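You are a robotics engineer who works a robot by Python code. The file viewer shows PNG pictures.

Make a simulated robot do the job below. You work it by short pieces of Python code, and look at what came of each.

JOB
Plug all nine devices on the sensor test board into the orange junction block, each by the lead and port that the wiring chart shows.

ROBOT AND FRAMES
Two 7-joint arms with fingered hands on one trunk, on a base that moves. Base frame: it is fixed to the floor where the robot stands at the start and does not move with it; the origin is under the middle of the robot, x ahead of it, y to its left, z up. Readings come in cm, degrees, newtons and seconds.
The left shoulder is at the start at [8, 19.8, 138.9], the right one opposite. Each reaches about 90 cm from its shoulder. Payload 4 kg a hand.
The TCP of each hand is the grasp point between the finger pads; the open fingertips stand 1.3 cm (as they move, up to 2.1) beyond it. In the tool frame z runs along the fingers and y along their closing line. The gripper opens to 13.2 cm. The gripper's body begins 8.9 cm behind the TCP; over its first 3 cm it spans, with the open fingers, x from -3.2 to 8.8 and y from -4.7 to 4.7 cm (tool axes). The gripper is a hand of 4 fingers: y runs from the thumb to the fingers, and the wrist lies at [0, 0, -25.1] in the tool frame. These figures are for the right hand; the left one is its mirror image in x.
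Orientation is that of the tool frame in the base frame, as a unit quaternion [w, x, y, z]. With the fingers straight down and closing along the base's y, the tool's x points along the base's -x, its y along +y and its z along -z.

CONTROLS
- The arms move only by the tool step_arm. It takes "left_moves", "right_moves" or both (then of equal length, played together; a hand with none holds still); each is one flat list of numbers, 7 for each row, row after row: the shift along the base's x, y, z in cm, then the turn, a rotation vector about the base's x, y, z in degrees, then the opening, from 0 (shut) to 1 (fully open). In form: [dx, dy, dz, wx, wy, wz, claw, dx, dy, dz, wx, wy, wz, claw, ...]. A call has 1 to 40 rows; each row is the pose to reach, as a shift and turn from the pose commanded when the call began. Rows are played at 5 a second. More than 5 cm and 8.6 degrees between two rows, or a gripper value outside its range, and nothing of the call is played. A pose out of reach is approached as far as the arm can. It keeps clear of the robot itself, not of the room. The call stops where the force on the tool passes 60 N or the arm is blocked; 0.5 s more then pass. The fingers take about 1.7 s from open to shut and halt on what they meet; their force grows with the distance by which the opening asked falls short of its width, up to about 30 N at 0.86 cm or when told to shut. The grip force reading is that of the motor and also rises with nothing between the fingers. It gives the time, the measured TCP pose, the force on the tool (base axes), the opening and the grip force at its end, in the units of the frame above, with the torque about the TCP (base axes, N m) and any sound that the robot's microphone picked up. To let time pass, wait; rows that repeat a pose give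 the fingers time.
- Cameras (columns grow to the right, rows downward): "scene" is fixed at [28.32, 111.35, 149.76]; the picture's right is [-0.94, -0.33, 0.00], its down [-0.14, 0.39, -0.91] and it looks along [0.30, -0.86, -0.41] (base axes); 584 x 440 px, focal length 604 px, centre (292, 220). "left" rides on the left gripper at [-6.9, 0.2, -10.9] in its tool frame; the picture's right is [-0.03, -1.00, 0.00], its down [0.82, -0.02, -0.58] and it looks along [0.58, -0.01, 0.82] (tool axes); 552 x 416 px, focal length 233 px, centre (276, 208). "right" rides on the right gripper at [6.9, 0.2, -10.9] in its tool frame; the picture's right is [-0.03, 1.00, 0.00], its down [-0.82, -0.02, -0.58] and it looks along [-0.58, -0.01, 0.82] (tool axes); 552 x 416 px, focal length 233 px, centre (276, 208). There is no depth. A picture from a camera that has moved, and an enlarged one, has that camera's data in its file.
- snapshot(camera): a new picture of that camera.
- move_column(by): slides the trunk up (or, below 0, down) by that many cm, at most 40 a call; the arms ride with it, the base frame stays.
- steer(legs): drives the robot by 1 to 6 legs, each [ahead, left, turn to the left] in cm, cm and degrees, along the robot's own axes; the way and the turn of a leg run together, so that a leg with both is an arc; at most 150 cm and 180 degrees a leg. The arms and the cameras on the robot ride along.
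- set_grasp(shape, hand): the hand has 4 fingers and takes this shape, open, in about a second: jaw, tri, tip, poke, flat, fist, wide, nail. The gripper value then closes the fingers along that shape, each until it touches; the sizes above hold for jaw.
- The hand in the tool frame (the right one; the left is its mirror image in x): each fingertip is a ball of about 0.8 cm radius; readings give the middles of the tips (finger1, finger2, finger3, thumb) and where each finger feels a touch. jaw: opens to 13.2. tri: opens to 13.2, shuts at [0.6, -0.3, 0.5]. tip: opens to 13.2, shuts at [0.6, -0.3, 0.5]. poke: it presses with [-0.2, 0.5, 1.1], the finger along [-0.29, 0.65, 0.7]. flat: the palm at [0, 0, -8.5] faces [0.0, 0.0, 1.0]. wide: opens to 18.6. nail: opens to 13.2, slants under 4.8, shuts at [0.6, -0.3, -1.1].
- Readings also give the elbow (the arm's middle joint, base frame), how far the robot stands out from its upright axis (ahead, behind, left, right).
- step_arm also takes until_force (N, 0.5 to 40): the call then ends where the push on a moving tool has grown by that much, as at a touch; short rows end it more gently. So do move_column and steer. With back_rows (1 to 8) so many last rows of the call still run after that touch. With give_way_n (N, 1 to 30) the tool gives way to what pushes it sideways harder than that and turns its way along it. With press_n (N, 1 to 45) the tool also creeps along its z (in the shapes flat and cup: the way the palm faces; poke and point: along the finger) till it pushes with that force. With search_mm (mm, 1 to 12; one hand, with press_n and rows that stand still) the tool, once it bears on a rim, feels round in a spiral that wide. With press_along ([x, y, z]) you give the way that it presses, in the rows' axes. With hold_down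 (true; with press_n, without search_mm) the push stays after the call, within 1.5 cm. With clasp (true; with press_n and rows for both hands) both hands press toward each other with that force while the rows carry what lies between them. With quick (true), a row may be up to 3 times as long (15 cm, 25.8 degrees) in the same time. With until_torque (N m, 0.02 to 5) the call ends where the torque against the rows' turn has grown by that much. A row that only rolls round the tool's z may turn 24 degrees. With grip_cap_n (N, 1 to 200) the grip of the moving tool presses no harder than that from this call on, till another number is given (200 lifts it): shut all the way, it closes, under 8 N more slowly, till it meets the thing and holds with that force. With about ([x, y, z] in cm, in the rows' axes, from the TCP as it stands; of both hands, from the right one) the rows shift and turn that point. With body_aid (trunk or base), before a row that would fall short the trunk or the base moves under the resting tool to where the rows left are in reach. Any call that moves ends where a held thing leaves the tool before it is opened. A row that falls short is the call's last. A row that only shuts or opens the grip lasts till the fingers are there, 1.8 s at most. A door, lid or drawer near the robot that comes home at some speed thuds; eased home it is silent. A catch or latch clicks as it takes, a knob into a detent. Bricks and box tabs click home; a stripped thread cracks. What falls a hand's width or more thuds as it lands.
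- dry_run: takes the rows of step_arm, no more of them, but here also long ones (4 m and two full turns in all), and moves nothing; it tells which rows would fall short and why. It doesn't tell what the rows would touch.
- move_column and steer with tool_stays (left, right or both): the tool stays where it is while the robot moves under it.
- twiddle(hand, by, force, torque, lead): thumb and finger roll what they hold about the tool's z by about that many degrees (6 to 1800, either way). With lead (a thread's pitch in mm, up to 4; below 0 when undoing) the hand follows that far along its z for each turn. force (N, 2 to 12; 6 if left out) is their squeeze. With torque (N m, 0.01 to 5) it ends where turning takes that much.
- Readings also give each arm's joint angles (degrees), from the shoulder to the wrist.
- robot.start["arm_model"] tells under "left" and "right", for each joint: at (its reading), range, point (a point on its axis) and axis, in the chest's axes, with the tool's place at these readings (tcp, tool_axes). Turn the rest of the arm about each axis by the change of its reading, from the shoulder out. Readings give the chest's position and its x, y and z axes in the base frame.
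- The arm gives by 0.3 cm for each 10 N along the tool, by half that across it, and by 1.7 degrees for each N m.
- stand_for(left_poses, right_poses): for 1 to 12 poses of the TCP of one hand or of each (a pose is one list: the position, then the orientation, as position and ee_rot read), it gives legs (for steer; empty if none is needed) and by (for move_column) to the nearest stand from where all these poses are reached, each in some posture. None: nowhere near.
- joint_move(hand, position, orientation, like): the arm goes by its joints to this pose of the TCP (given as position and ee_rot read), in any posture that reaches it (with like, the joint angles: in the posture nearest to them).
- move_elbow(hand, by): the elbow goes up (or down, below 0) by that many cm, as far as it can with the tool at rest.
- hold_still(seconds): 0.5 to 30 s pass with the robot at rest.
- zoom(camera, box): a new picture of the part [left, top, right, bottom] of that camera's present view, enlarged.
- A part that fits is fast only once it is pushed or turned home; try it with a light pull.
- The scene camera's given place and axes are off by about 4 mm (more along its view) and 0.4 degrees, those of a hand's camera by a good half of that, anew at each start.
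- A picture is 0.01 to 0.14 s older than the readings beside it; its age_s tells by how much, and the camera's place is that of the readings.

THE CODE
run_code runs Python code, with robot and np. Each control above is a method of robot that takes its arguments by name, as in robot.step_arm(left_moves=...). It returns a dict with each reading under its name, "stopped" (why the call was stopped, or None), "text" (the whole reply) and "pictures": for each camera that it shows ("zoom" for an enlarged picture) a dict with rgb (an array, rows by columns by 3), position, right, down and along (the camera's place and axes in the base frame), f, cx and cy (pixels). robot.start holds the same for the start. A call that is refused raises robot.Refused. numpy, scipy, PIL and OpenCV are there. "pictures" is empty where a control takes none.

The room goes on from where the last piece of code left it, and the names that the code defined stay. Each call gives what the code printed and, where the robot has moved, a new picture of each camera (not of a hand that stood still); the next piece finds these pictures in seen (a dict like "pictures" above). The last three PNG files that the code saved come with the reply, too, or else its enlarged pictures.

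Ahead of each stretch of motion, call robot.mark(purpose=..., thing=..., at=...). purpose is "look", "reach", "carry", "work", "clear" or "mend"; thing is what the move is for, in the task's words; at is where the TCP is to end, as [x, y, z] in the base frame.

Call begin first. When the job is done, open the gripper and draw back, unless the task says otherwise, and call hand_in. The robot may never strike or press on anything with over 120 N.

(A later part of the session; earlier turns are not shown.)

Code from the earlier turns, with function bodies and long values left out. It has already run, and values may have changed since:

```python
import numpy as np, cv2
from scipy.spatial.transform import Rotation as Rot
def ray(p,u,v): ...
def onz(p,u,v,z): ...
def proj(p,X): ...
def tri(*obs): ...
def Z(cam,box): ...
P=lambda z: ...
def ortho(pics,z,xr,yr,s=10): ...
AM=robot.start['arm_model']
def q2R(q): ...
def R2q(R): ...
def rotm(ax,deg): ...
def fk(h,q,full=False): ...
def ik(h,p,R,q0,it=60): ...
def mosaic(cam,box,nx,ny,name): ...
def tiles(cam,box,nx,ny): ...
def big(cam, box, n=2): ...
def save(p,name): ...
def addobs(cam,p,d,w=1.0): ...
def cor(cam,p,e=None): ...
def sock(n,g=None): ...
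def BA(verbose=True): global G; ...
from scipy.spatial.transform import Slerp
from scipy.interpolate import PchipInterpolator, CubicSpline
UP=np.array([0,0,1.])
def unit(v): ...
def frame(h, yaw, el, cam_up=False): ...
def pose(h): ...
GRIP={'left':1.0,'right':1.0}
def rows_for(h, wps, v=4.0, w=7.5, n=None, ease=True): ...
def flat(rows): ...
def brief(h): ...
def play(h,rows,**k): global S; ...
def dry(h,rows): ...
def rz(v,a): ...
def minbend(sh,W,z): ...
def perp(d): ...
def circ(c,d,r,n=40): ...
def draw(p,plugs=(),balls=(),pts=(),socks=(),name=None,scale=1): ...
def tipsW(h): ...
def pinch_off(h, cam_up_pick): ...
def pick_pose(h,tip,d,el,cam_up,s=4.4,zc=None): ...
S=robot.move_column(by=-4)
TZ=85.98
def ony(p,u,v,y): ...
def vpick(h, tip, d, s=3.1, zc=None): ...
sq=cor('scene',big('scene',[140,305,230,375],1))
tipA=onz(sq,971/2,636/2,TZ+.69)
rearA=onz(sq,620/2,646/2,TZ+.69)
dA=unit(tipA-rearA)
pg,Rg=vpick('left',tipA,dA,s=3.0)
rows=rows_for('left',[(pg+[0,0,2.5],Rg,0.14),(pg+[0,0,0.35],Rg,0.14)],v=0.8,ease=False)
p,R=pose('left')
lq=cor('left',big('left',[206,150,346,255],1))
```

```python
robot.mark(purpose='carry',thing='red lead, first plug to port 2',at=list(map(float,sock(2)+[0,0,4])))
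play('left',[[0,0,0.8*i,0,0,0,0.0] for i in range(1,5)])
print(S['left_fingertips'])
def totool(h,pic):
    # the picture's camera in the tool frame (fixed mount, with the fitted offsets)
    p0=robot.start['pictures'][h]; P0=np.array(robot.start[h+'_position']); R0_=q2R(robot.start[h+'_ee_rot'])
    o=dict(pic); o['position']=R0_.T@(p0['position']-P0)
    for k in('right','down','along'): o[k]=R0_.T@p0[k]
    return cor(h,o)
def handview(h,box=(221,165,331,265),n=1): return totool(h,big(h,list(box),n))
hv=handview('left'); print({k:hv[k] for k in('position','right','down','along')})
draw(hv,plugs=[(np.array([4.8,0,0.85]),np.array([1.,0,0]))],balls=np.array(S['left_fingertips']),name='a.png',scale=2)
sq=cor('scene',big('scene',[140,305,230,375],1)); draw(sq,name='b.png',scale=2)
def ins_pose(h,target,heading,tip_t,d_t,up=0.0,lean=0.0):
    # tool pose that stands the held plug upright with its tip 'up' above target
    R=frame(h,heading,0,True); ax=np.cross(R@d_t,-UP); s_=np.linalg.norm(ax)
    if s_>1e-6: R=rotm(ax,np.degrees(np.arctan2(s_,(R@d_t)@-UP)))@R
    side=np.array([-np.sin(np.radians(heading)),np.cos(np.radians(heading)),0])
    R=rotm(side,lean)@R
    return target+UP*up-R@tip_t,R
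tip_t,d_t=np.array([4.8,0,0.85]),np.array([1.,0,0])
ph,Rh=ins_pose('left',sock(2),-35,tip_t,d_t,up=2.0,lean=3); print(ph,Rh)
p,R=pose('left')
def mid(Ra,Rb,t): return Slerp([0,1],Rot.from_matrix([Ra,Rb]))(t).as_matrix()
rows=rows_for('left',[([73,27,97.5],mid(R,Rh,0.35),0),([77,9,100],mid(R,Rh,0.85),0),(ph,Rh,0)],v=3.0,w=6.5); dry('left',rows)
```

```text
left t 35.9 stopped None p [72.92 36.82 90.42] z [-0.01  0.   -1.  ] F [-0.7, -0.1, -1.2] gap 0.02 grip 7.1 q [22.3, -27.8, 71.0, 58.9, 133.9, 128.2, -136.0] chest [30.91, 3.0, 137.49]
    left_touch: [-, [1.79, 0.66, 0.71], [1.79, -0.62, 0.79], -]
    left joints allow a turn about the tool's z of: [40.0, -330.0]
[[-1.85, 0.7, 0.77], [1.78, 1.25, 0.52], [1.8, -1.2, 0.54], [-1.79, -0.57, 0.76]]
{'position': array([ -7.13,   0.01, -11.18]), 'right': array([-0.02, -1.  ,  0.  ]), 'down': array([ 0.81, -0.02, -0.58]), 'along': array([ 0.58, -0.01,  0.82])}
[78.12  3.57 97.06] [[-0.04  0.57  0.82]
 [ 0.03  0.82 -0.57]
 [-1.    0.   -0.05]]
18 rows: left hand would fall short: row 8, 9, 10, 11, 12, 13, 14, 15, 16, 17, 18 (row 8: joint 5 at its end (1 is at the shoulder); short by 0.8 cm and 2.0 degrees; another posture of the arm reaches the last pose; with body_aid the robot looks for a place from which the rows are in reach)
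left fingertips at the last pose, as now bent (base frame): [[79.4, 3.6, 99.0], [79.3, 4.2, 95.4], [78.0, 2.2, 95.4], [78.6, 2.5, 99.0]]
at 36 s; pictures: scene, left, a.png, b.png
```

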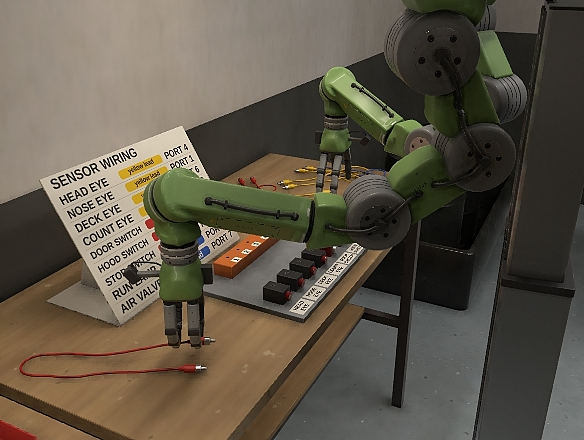

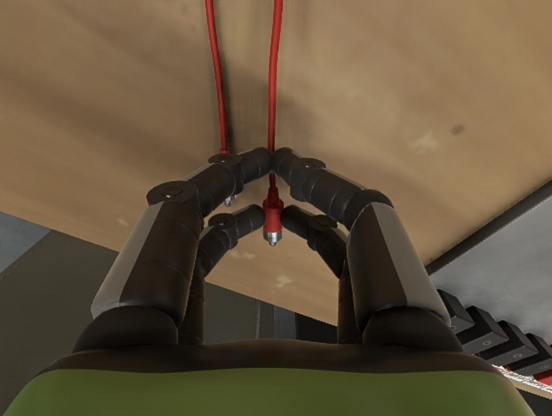

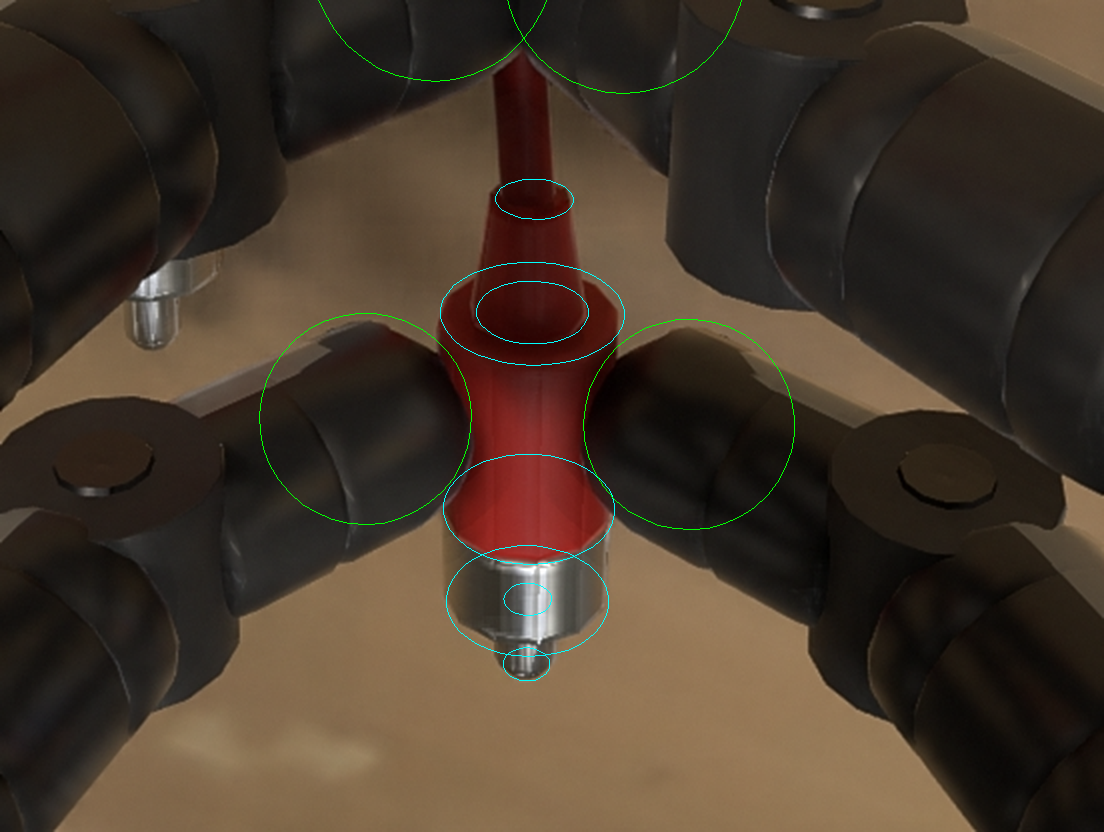

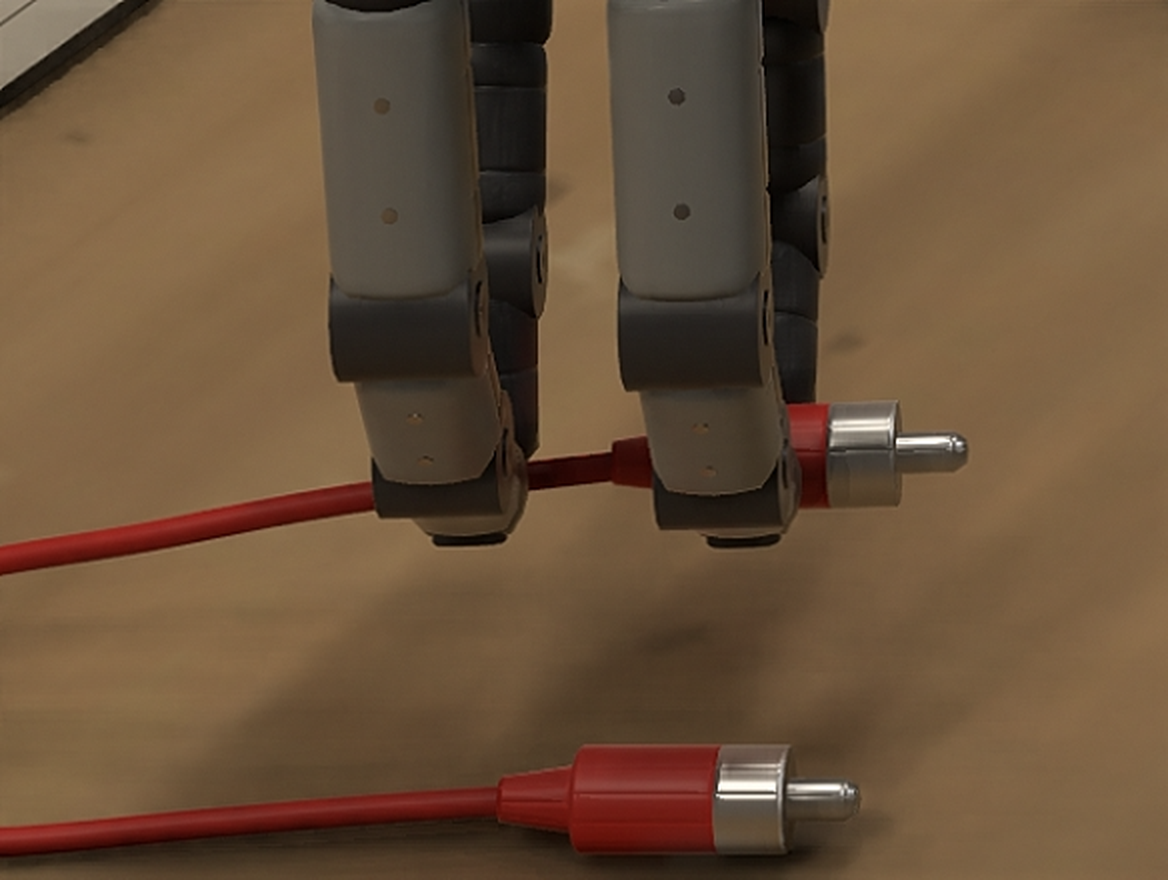

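```python
def chest(): return np.array(S['chest position'],float),np.array(S['chest axes'],float).T
def tochest(p,R,ch=None):
    c_,C=ch or chest(); return C.T@(p-c_),C.T@R
def toworld(T,R,ch=None):
    c_,C=ch or chest(); return C@T+c_,C@R
def margin(h,q):
    lim=np.array(AM[h]['range']); return np.minimum(q-lim[:,0],lim[:,1]-q)
rng=np.random.default_rng(0)
def iks(h,p,R,ch=None,n=40):
    T,Rc=tochest(p,R,ch); lim=np.array(AM[h]['range']); out=[]
    for i in range(n):
        q0=rng.uniform(lim[:,0]+10,lim[:,1]-10); q0[1:4]=[rng.uniform(-40,40),rng.uniform(10,70),rng.uniform(20,100)]
        sh=np.array(AM[h]['point'][1]); W=T-25.1*Rc[:,2]-sh; q0[0]=np.clip(np.degrees(np.arctan2(W[1],W[0]))*(1 if h=='left' else -1),-100,100)
        q,e=ik(h,T,Rc,q0)
        if e<0.1: out.append(q)
    return out
def branches(h,p,R,ch=None,n=40):
    sols=iks(h,p,R,ch,n); best=[]
    for q in sorted(sols,key=lambda q:-margin(h,q).min()):
        if not any(np.abs(q[4:]-b_[4:]).max()<70 and abs(q[0]-b_[0])<40 for b_ in best): best.append(q)
    return best
qn=np.array(S['left_joint angles']); print('now',qn)
for hd in (-50,-35,-7,20):
    ph,Rh=ins_pose('left',sock(2),hd,tip_t,d_t,up=2.0,lean=3)
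    print(hd,[np.round(q).astype(int).tolist() for q in branches('left',ph,Rh)])
for hd in (-40,-7):
    ph,Rh=ins_pose('left',sock('HOOD'),hd,tip_t,d_t,up=2.0,lean=3)
    print('HOOD',hd,[np.round(q).astype(int).tolist() for q in branches('left',ph,Rh)])
```

```text
now [  22.3  -27.8   71.    58.9  133.9  128.2 -136. ]
-50 [[0, -24, 13, 96, 106, -59, 11], [0, -45, 55, 64, -98, 59, 147]]
-35 [[-14, -30, 11, 101, 107, -24, -7], [-14, -45, 42, 81, -72, 26, 146]]
-7 [[-49, -29, 17, 95, 74, 49, -6], [-49, -44, 48, 73, -87, -50, -151]]
20 [[-61, -12, 21, 76, 63, 97, -24], [-61, -27, 56, 45, -60, -97, -136]]
HOOD -40 [[-79, -28, 8, 103, 74, 46, -5], [-79, -48, 47, 76, -90, -47, -149]]
HOOD -7 [[-94, -18, 36, 64, -55, -104, -139], [-94, -1, -2, 89, 60, 105, -30]]
at 36 s; pictures: none, as the robot has not moved
```

```python
def ikpos(h,T,off,qref,w=None):
    # joints nearest qref that put the tool point 'off' at T (chest frame)
    q=np.array(qref,float); lim=np.array(AM[h]['range']); w=np.array([1,1,1,1,.15,.15,.02]) if w is None else w
    for k in range(30):
        Tt,Rt,pts,axs=fk(h,q,True); X=Tt+Rt@off; e=T-X
        if np.linalg.norm(e)<0.05: break
        J=np.cross(axs,X-pts).T*w
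        dq=np.degrees(w*(J.T@np.linalg.solve(J@J.T+2*np.eye(3),e))); m=np.abs(dq).max()
        if m>10: dq*=10/m
        q=np.clip(q+dq,lim[:,0]+4,lim[:,1]-4)
    return q
def jplan(h,via,goal,qg,off=np.zeros(3),grip=None,K=8,tprof=(0,1),show=True):
    # waypoints whose point 'off' follows via while the hand turns as the joints blend to qg
    p,R=pose(h); q0=np.array(S[h+'_joint angles'],float); pgoal,Rgoal=goal
    X=np.array([p+R@off]+[np.array(v,float) for v in via]+[pgoal+Rgoal@off]); s=np.r_[0,np.cumsum(np.linalg.norm(np.diff(X,axis=0),axis=1)+3)]; s/=s[-1]
    f=PchipInterpolator(s,X); wps=[]; g0=GRIP[h]; g1=g0 if grip is None else grip
    for t in np.arange(1,K)/K:
        u=np.clip((t-tprof[0])/(tprof[1]-tprof[0]),0,1)
        T,_=tochest(f(t),np.eye(3)); q=ikpos(h,T,off,q0+(qg-q0)*u); _,Rw=toworld(*fk(h,q))
        if u<=0: Rw=R
        if u>=1: Rw=Rgoal
        wps.append((f(t)-Rw@off,Rw,g0+(g1-g0)*t))
        if show:
            _,_,pts,_=fk(h,q,True); c_,C=chest()
            print('%.2f'%t,f(t),'z',Rw[:,2],'x',Rw[:,0],'wrist',f(t)-Rw@off-25.1*Rw[:,2],'elb',C@pts[3]+c_,np.round(q).astype(int))
    wps.append((pgoal,Rgoal,g1)); return wps
def nearest(h,p,R,ch=None,q0=None,minm=8):
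    q0=np.array(S[h+'_joint angles']) if q0 is None else q0
    sols=[q for q in iks(h,p,R,ch,50) if margin(h,q).min()>minm] or iks(h,p,R,ch,50)
    return min(sols,key=lambda q:np.linalg.norm((q-q0)*[1,.7,.7,.7,1,1,.7])) if sols else None
ph,Rh=ins_pose('left',sock(2),25,tip_t,d_t,up=2.0,lean=3)
qg=nearest('left',ph,Rh); print(qg)
wps=jplan('left',[[72,27,96],[76,10,98]],(ph,Rh),qg,off=np.array([1.8,0,0.85]))
rows=rows_for('left',wps,v=3.0,w=7); dry('left',rows)
```

```text
[-61.29 -16.11  39.58  56.14  59.75 103.86 -22.42]
0.12 [71.4  32.73 92.84] z [ 0.05  0.2  -0.98] x [-0.91 -0.4  -0.13] wrist [ 71.78  28.25 118.46] elb [ 41.82  23.36 113.78] [   9  -38   78   66  125  126 -122]
0.25 [71.78 28.98 95.31] z [ 0.15  0.36 -0.92] x [-0.88 -0.37 -0.29] wrist [ 69.45  20.27 119.71] elb [ 39.33  22.8  114.24] [  -5  -46   81   72  115  123 -108]
0.38 [72.31 24.81 96.46] z [ 0.29  0.47 -0.83] x [-0.84 -0.3  -0.46] wrist [ 66.3   13.03 118.87] elb [ 37.74  23.2  113.89] [-19 -49  80  75 106 120 -93]
0.50 [73.27 19.97 97.24] z [ 0.46  0.53 -0.71] x [-0.74 -0.2  -0.64] wrist [ 62.55   6.71 116.88] elb [ 37.32  23.8  112.95] [-34 -48  75  77  97 117 -79]
0.62 [74.53 14.98 97.77] z [ 0.64  0.52 -0.57] x [-0.6  -0.13 -0.79] wrist [ 59.12   1.62 113.92] elb [ 37.89  23.71 111.56] [-46 -43  68  76  87 114 -65]
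0.75 [75.86 10.44 98.  ] z [ 0.77  0.5  -0.4 ] x [-0.41 -0.1  -0.91] wrist [ 56.68  -2.36 110.04] elb [ 38.85  22.66 110.04] [-54 -36  60  73  78 110 -51]
0.88 [77.23  6.64 97.21] z [ 0.85  0.47 -0.22] x [-0.22 -0.07 -0.97] wrist [ 55.47  -5.45 104.78] elb [ 39.94  20.79 108.56] [-59 -27  50  66  69 107 -37]
16 rows: every row is in reach
left fingertips at the last pose, as now bent (base frame): [[78.7, 3.8, 99.0], [78.1, 4.1, 95.4], [79.1, 1.9, 95.4], [79.2, 2.6, 99.0]]
at 36 s; pictures: scene
```

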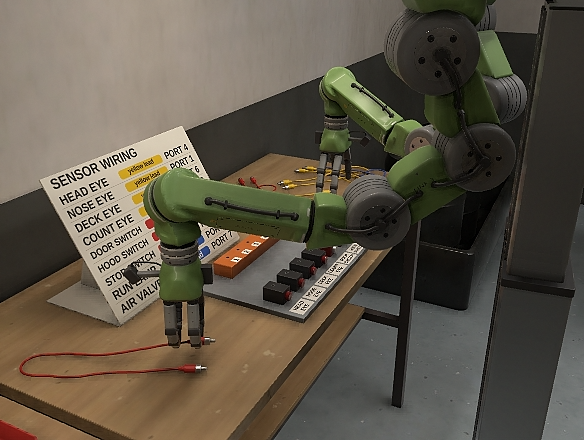

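```python
play('left',rows); print(S['left_fingertips'])
hv=handview('left',(206,165,346,270)); p,R=pose('left')
draw(hv,plugs=[(tip_t,d_t)],socks=[],pts=[R.T@(sock(2)-p)],name='a.png',scale=2)
sq=cor('scene',big('scene',[200,170,400,320],2)); draw(sq,plugs=[(p+R@tip_t,R@d_t)],name='b.png')
```

```text
left t 40.3 stopped None p [78.31  2.91 97.11] z [ 0.91  0.41 -0.05] F [-0.1, 0.3, -0.6] gap 0.02 grip 6.6 q [-61.1, -16.2, 37.8, 58.8, 59.9, 103.0, -22.4] chest [30.95, 2.87, 137.5]
    left_touch: [-, [1.81, 0.59, 0.69], [1.72, -0.56, 0.75], -]
    left joints allow a turn about the tool's z of: [160.0, -200.0]
[[-1.85, 0.7, 0.77], [1.78, 1.25, 0.52], [1.76, -1.1, 0.47], [-1.87, -0.41, 0.63]]
at 40 s; pictures: scene, left, a.png, b.png
```

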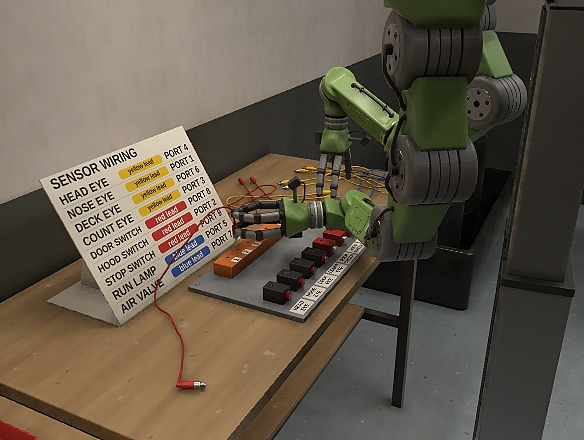

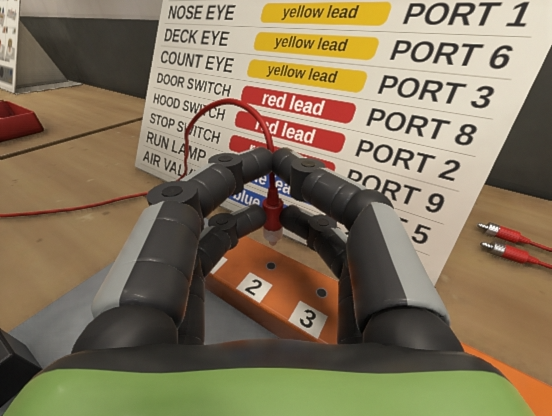

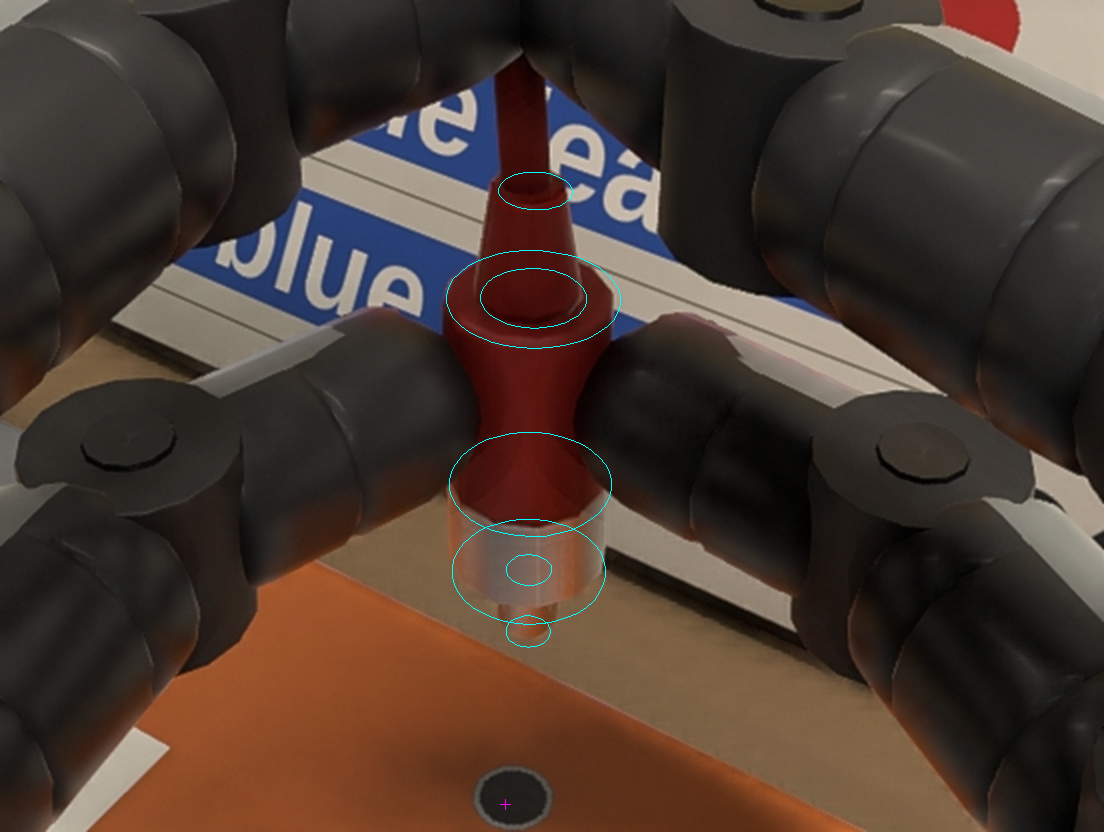

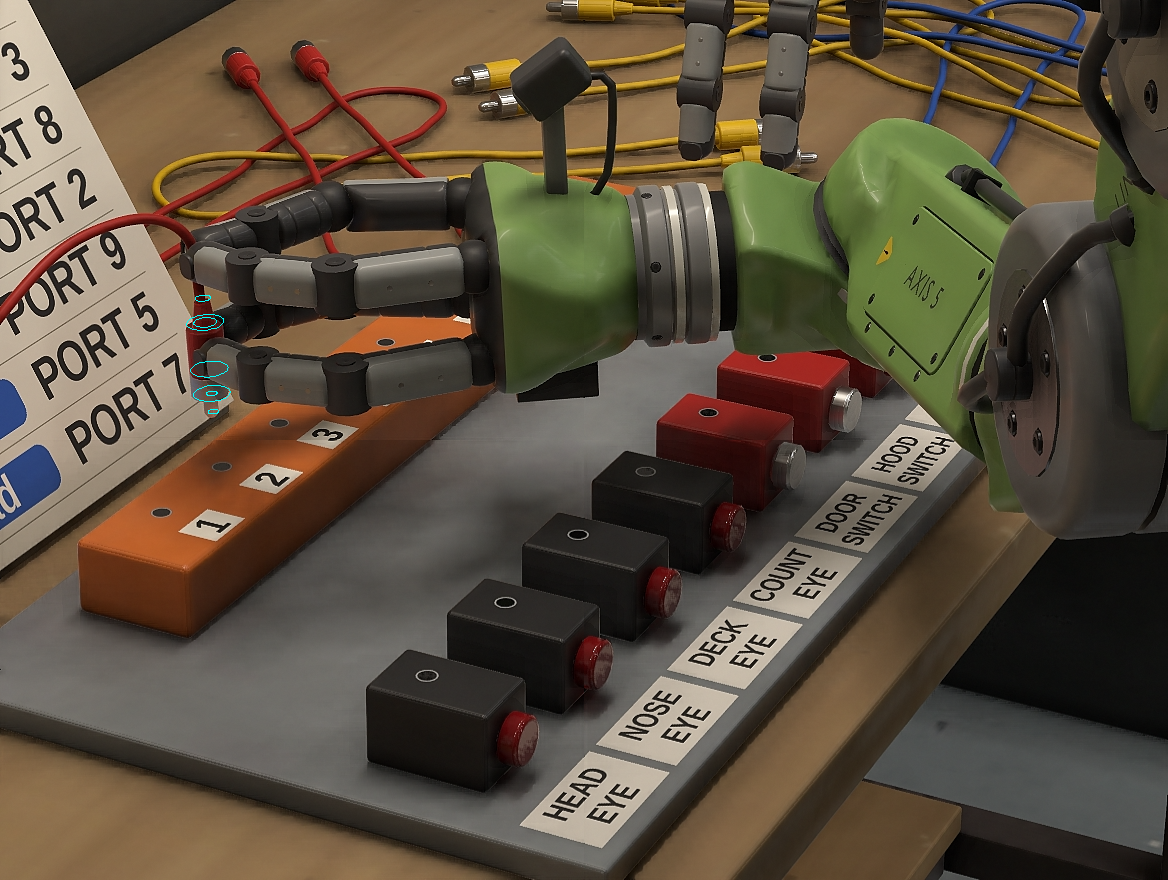

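```python
sq=cor('scene',Z('scene',[215,208,275,253])); draw(sq,name='a.png',scale=2,pts=[p+R@tip_t,sock(2)])
hv=totool('left',Z('left',[232,210,312,270])); draw(hv,name='b.png',scale=2)
def toW(hv,p,R):
    o=dict(hv); o['position']=p+R@hv['position']
    for k in('right','down','along'): o[k]=R@hv[k]
    return o
```

```text
at 40 s; pictures: a.png, b.png
```

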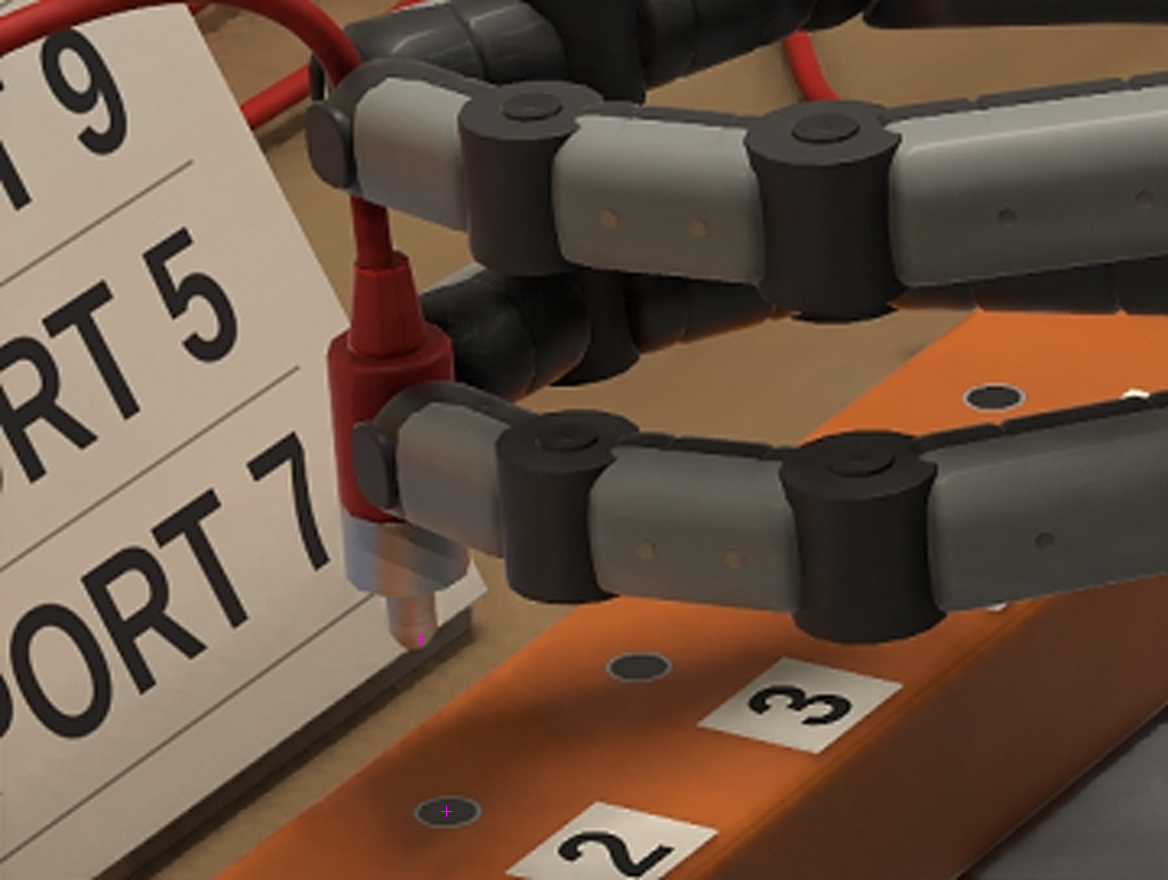

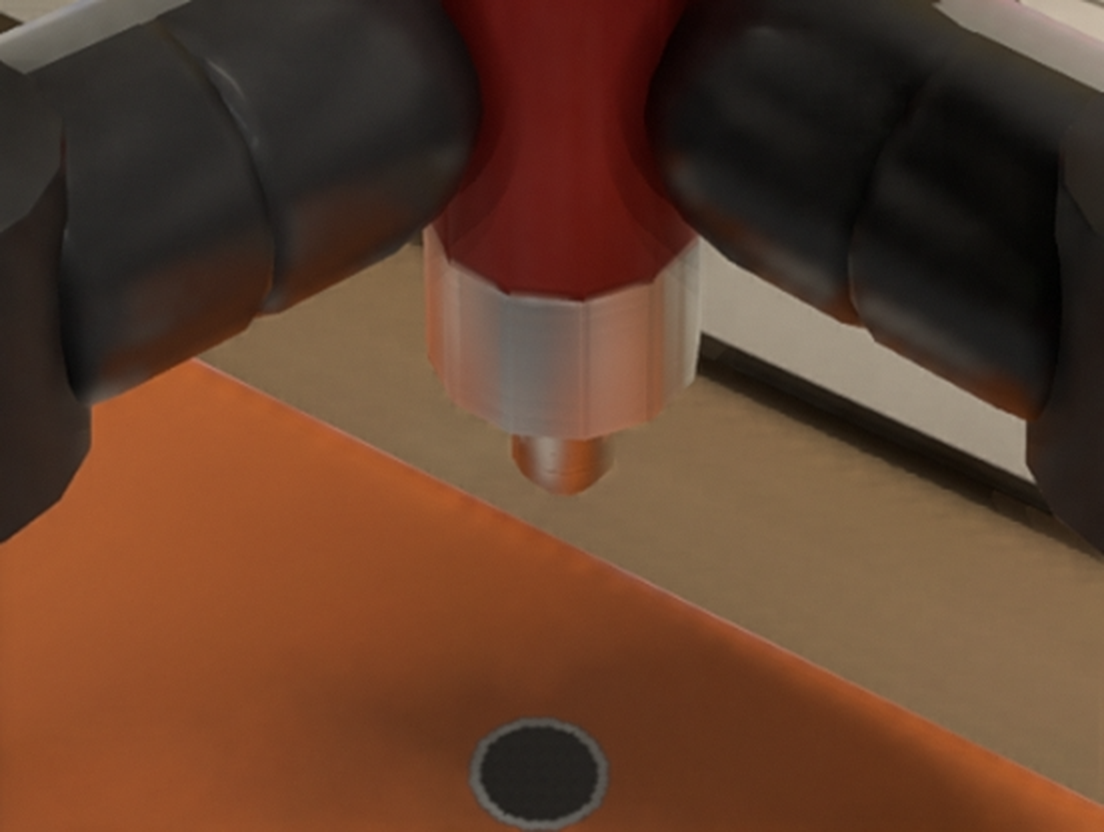

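```python
hw=toW(hv,p,R)
B_,e1=tri((hw,563/2,445/2),(sq,412/2,627/2)); K_,e2=tri((hw,539/2,773/2),(sq,447/2,811/2))
print('pin ball',B_,e1,'tool',R.T@(B_-p),'socket',K_,e2,sock(2),'diff',K_-B_)
o,d=ray(sq,381/2,260/2); o2=R.T@(o-p); d2=R.T@d; rear=o2+d2*((R.T@(B_-p))[1]-o2[1])/d2[1]
print('rear tool',rear,'axis tool',unit(R.T@(B_-p)-rear),np.linalg.norm(R.T@(B_-p)-rear),'axis world',R@unit(R.T@(B_-p)-rear))
print('pin dia',np.linalg.norm(B_-hw['position'])*101/2/hv['f'],'ring',np.linalg.norm(K_-hw['position'])*138/2/hv['f'],'hole',np.linalg.norm(K_-hw['position'])*120/2/hv['f'])
```

```text
pin ball [78.98  3.23 92.5 ] [0.06, 0.06] tool [4.57 0.03 0.97] socket [78.65  3.18 90.23] [0.04, 0.04] [78.61  3.23 90.22] diff [-0.33 -0.05 -2.27]
rear tool [0.13 0.03 0.89] axis tool [1.   0.   0.02] 4.445662042540492 axis world [-0.03 -0.02 -1.  ]
pin dia 0.5299828117086391 ring 0.7895501422401429 hole 0.6865653410783852
at 40 s; pictures: none, as the robot has not moved
```

```python
robot.mark(purpose='work',thing='plug the red lead into port 2',at=list(map(float,p+[-0.33,-0.05,-3.0])))
dxy=(K_-B_)[:2]
rows=[[dxy[0]*.6,dxy[1]*.6,-0.5,0,0,0,0],[dxy[0],dxy[1],-1.0,0,0,0,0],[dxy[0],dxy[1],-1.4,0,0,0,0]]+[[dxy[0],dxy[1],-z,0,0,0,0] for z in np.arange(1.65,3.3,0.2)]
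p_h=p.copy()
play('left',rows,until_force=3.5); p,R=pose('left'); print(p-p_h,S['left_wrist_torque'])
sq=cor('scene',Z('scene',[215,215,275,260])); draw(sq,name='a.png',scale=2,pts=[sock(2)])
hv=totool('left',Z('left',[227,190,320,260])); draw(hv,name='b.png',scale=2)
```

```text
left t 43.0 stopped stopped in row 11 (left hand): the force on the tool changed by as much as was asked; the commanded pose now lies on the row's line, as far along as the tool got p [77.92  2.77 94.52] z [ 0.91  0.41 -0.05] F [-1.8, -0.1, -0.7] gap 0.02 grip 6.8 q [-61.8, -13.4, 34.5, 55.0, 59.5, 103.8, -18.6] chest [30.93, 2.86, 137.49]
    left_touch: [-, [2.26, 0.62, 1.22], [2.19, -0.53, 1.08], -]
    left joints allow a turn about the tool's z of: [160.0, -190.0]
    stopped in row 11 (left hand): the force on the tool changed by as much as was asked; the commanded pose now lies on the row's line, as far along as the tool got
[-0.39 -0.14 -2.59] [-0.02, 0.09, 0.0]
at 43 s; pictures: scene, left, a.png, b.png
```

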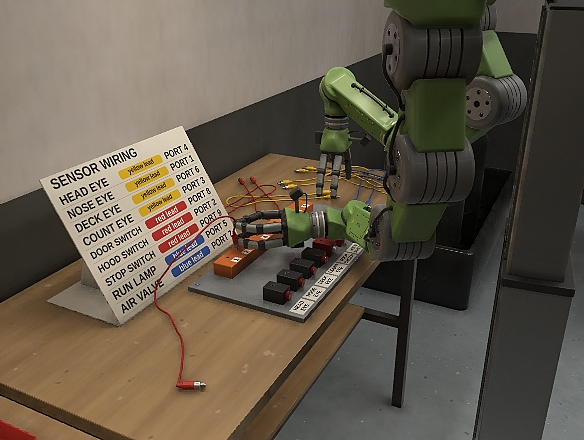

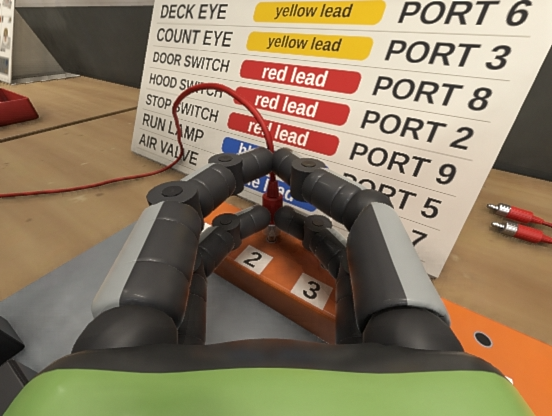

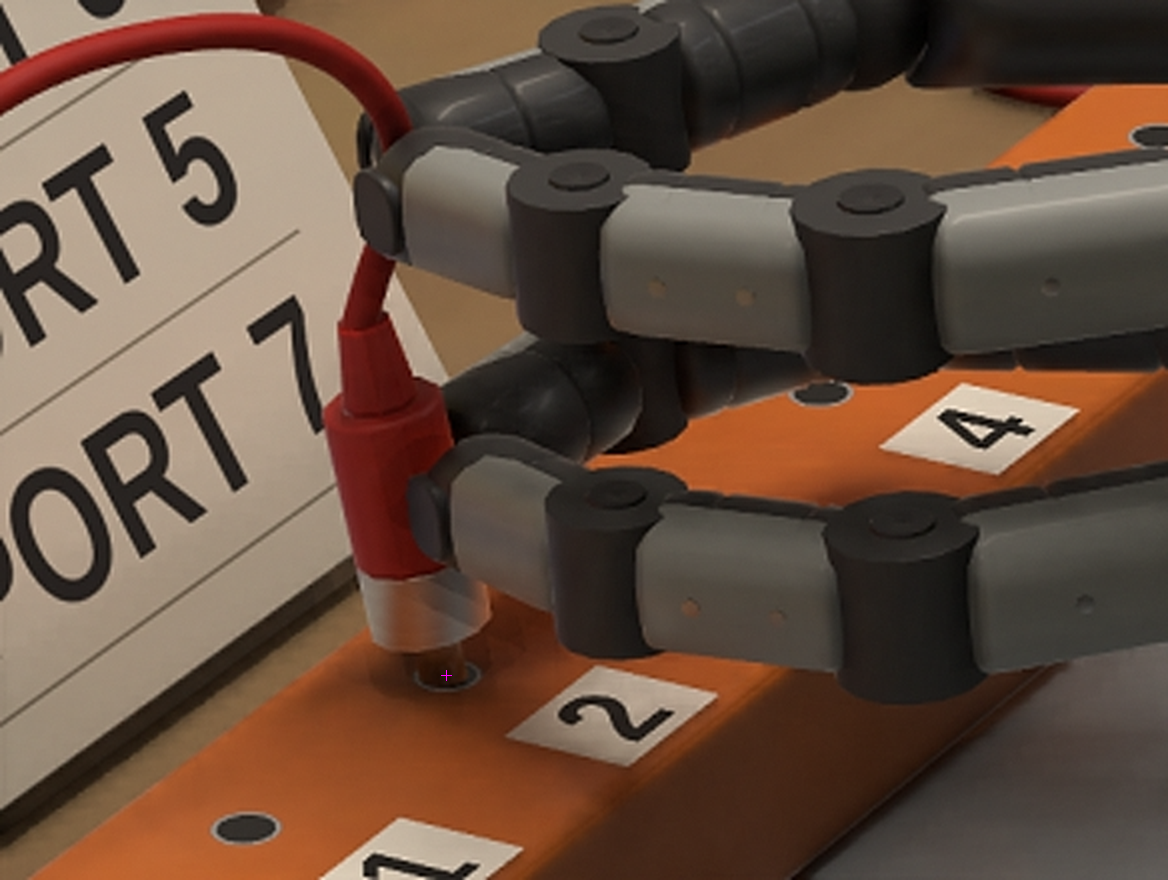

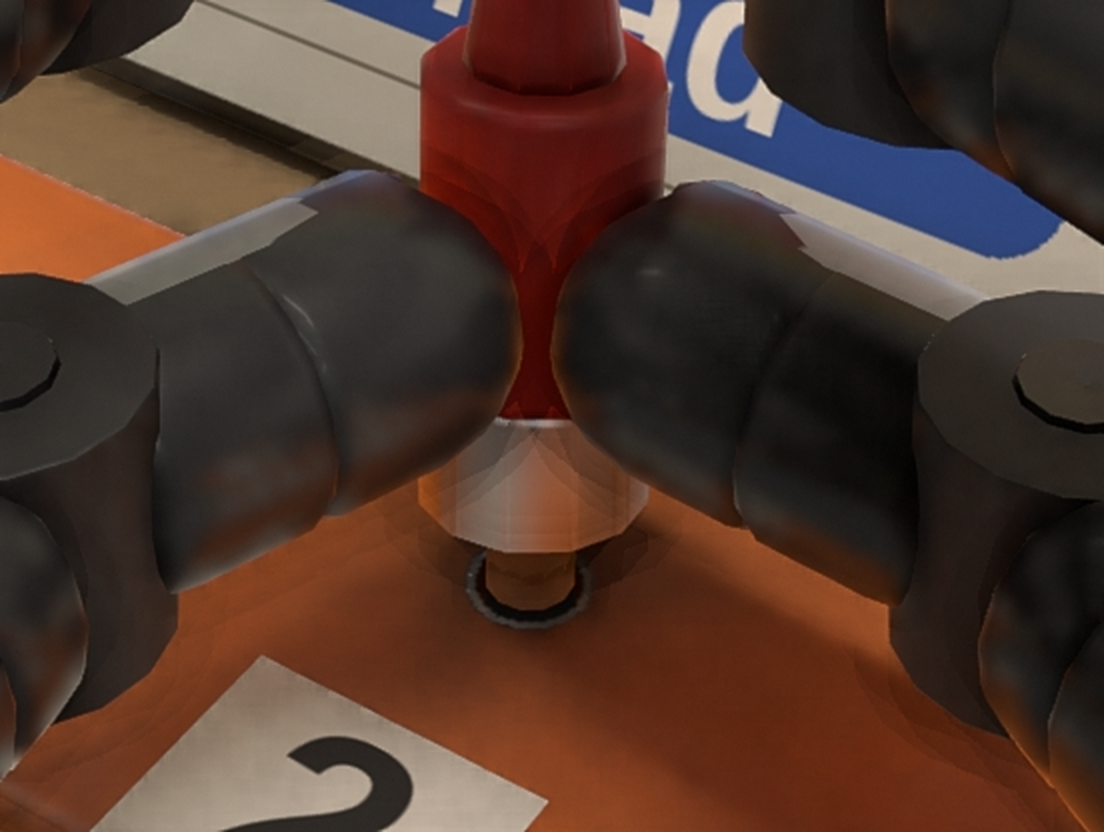

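```python
robot.mark(purpose='mend',thing='red plug in port 2: grip it centrally',at=list(map(float,p+R[:,2]*0.6)))
f_=unit([R[0,2],R[1,2],0])
play('left',[[0,0,0,0,0,0,0.13],[*(f_*0.25+[0,0,0.1]),0,0,0,0.13],[*(f_*0.55+[0,0,0.25]),0,0,0,0.13]]); p,R=pose('left')
sq=cor('scene',Z('scene',[215,215,275,260])); draw(sq,name='a.png',scale=2,pts=[sock(2)])
hv=totool('left',Z('left',[227,190,320,260])); draw(hv,name='b.png',scale=2)
```

```text
left t 44.9 stopped None p [78.44  3.14 94.86] z [ 0.91  0.41 -0.05] F [-0.2, -0.2, -0.2] gap 1.78 grip 0.0 q [-60.8, -13.7, 34.8, 55.6, 59.8, 102.4, -18.4] chest [30.94, 2.87, 137.5]
    left joints allow a turn about the tool's z of: [160.0, -190.0]
at 45 s; pictures: scene, left, a.png, b.png
```

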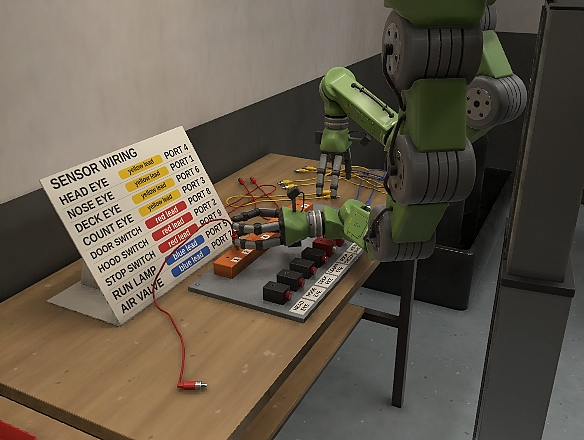

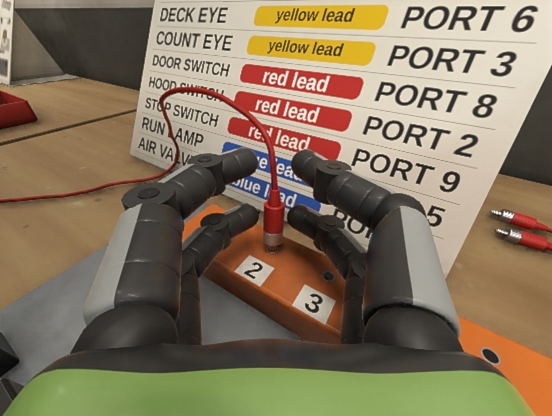

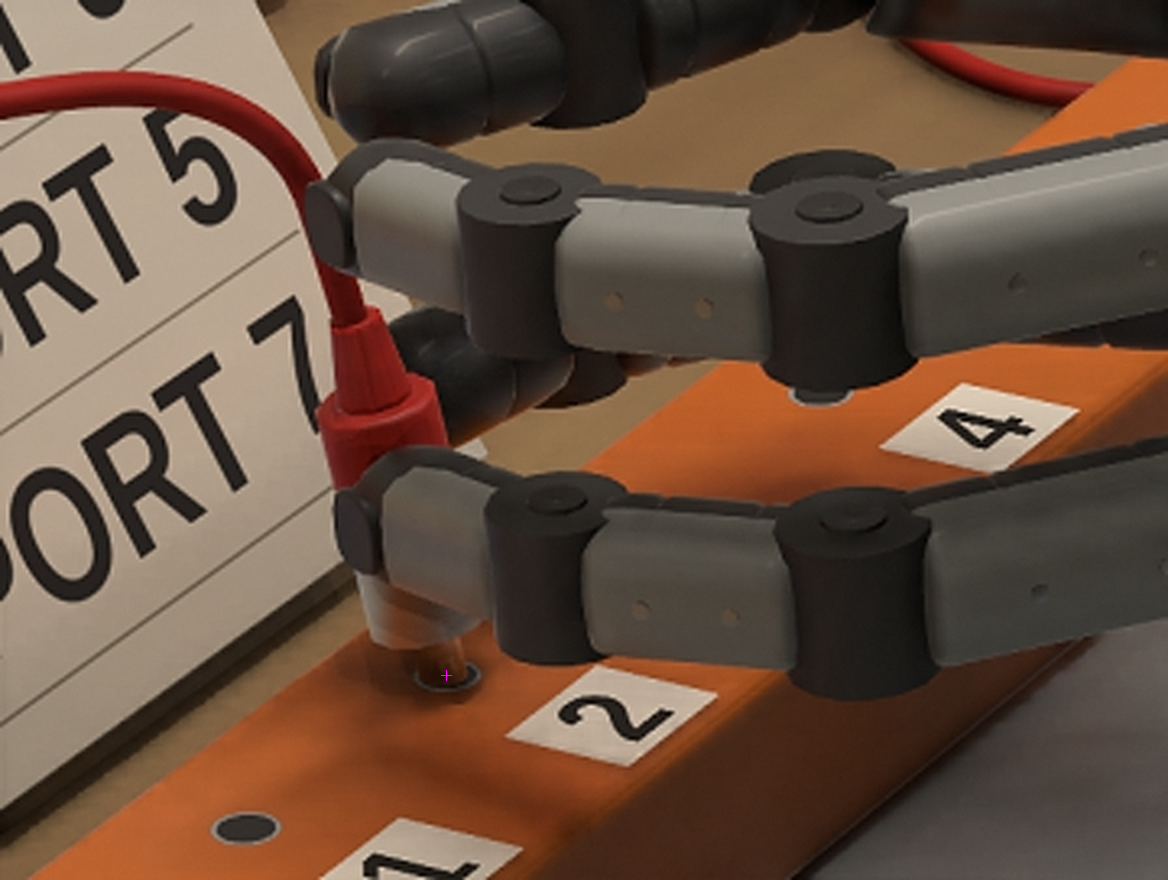

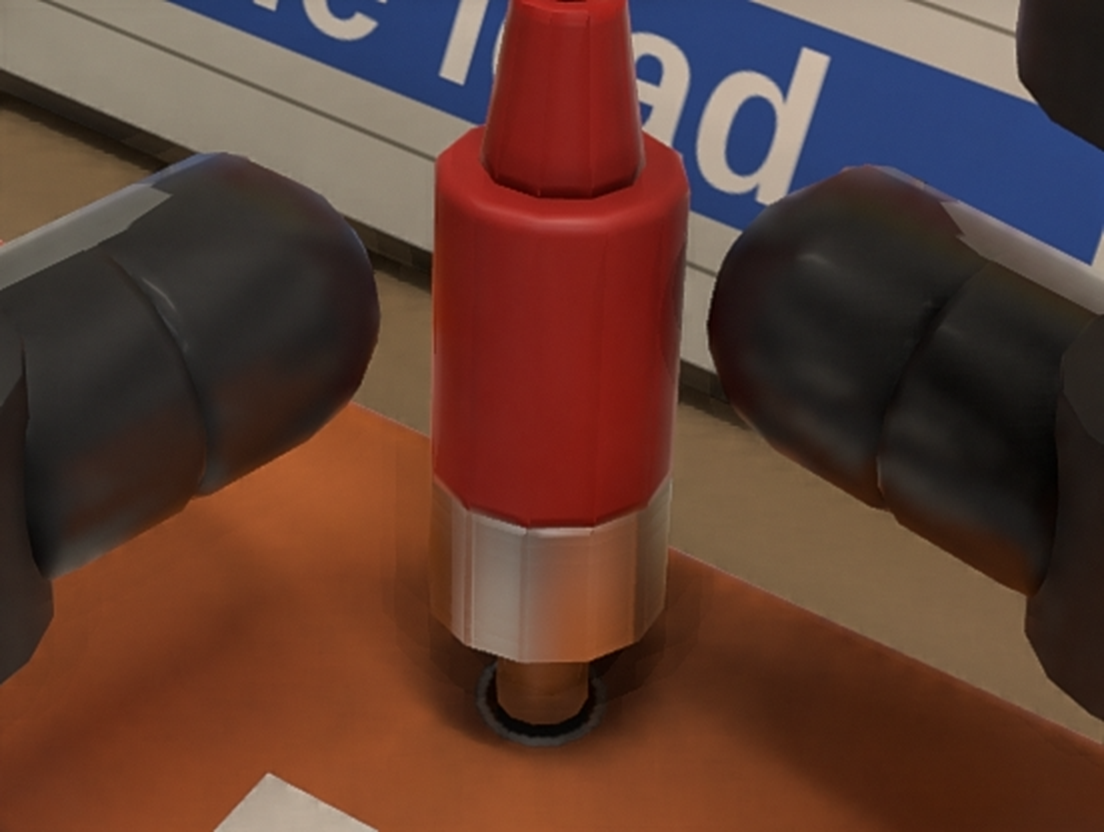

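```python
hw=toW(hv,p,R)
Sh,e=tri((hw,562/2,166/2),(sq,379/2,402/2)); Re,e2=tri((hw,572/2,-14/2),(sq,355/2,319/2)); Co,e3=tri((hw,548/2,600/2),(sq,426/2,620/2))
print(Sh,e,Re,e2,Co,e3); print('tool',R.T@(Sh-p),R.T@(Co-p),'axis',unit(Co-Sh),np.linalg.norm(Co-Sh),S['left_fingertips'])
print('axis at pinch',R.T@(Sh+(Co-Sh)*(1.8-(R.T@(Sh-p))[0])/np.linalg.norm(Co-Sh)-p))
```

```text
[79.22  3.45 93.64] [0.03, 0.03] [79.43  3.51 94.64] [0.03, 0.03] [78.8   3.27 90.89] [0.01, 0.01]
tool [ 1.18 -0.03  0.89] [ 3.95 -0.01  0.57] axis [-0.15 -0.06 -0.99] 2.7889767632643108 [[-1.86, 1.57, 0.51], [1.84, 1.76, 0.66], [1.84, -1.62, 0.53], [-1.83, -1.71, 0.47]]
axis at pinch [ 1.8  -0.03  0.82]
at 45 s; pictures: none, as the robot has not moved
```

```python
robot.mark(purpose='work',thing='push the red plug home in port 2',at=list(map(float,p+[0,0,-0.7])))
play('left',[[*(f_*0.36),0,0,0,0.13],[*(f_*0.36),0,0,0,0.13],[*(f_*0.36),0,0,0,0],[*(f_*0.36),0,0,0,0],[*(f_*0.36),0,0,0,0]],grip_cap_n=22); p,R=pose('left'); print(S['left_fingertips'])
sq=cor('scene',Z('scene',[215,215,275,260])); draw(sq,name='a.png',scale=2,pts=[sock(2)])
hv=totool('left',Z('left',[227,190,320,260])); draw(hv,name='b.png',scale=2)
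```

```text
left t 47.2 stopped None p [78.86  3.26 94.92] z [ 0.91  0.41 -0.05] F [-0.6, 0.4, 0.9] gap 0.0 grip 21.7 q [-60.2, -13.6, 34.7, 55.5, 60.0, 101.7, -18.1] chest [30.95, 2.87, 137.5]
    left_touch: [-, [1.87, 0.68, 0.46], [1.83, -0.68, 0.48], -]
    left joints allow a turn about the tool's z of: [170.0, -190.0]
[[-1.81, 0.4, 0.7], [1.76, 1.07, 0.37], [1.75, -1.21, 0.53], [-1.73, -0.27, 0.44]]
at 47 s; pictures: scene, left, a.png, b.png
```

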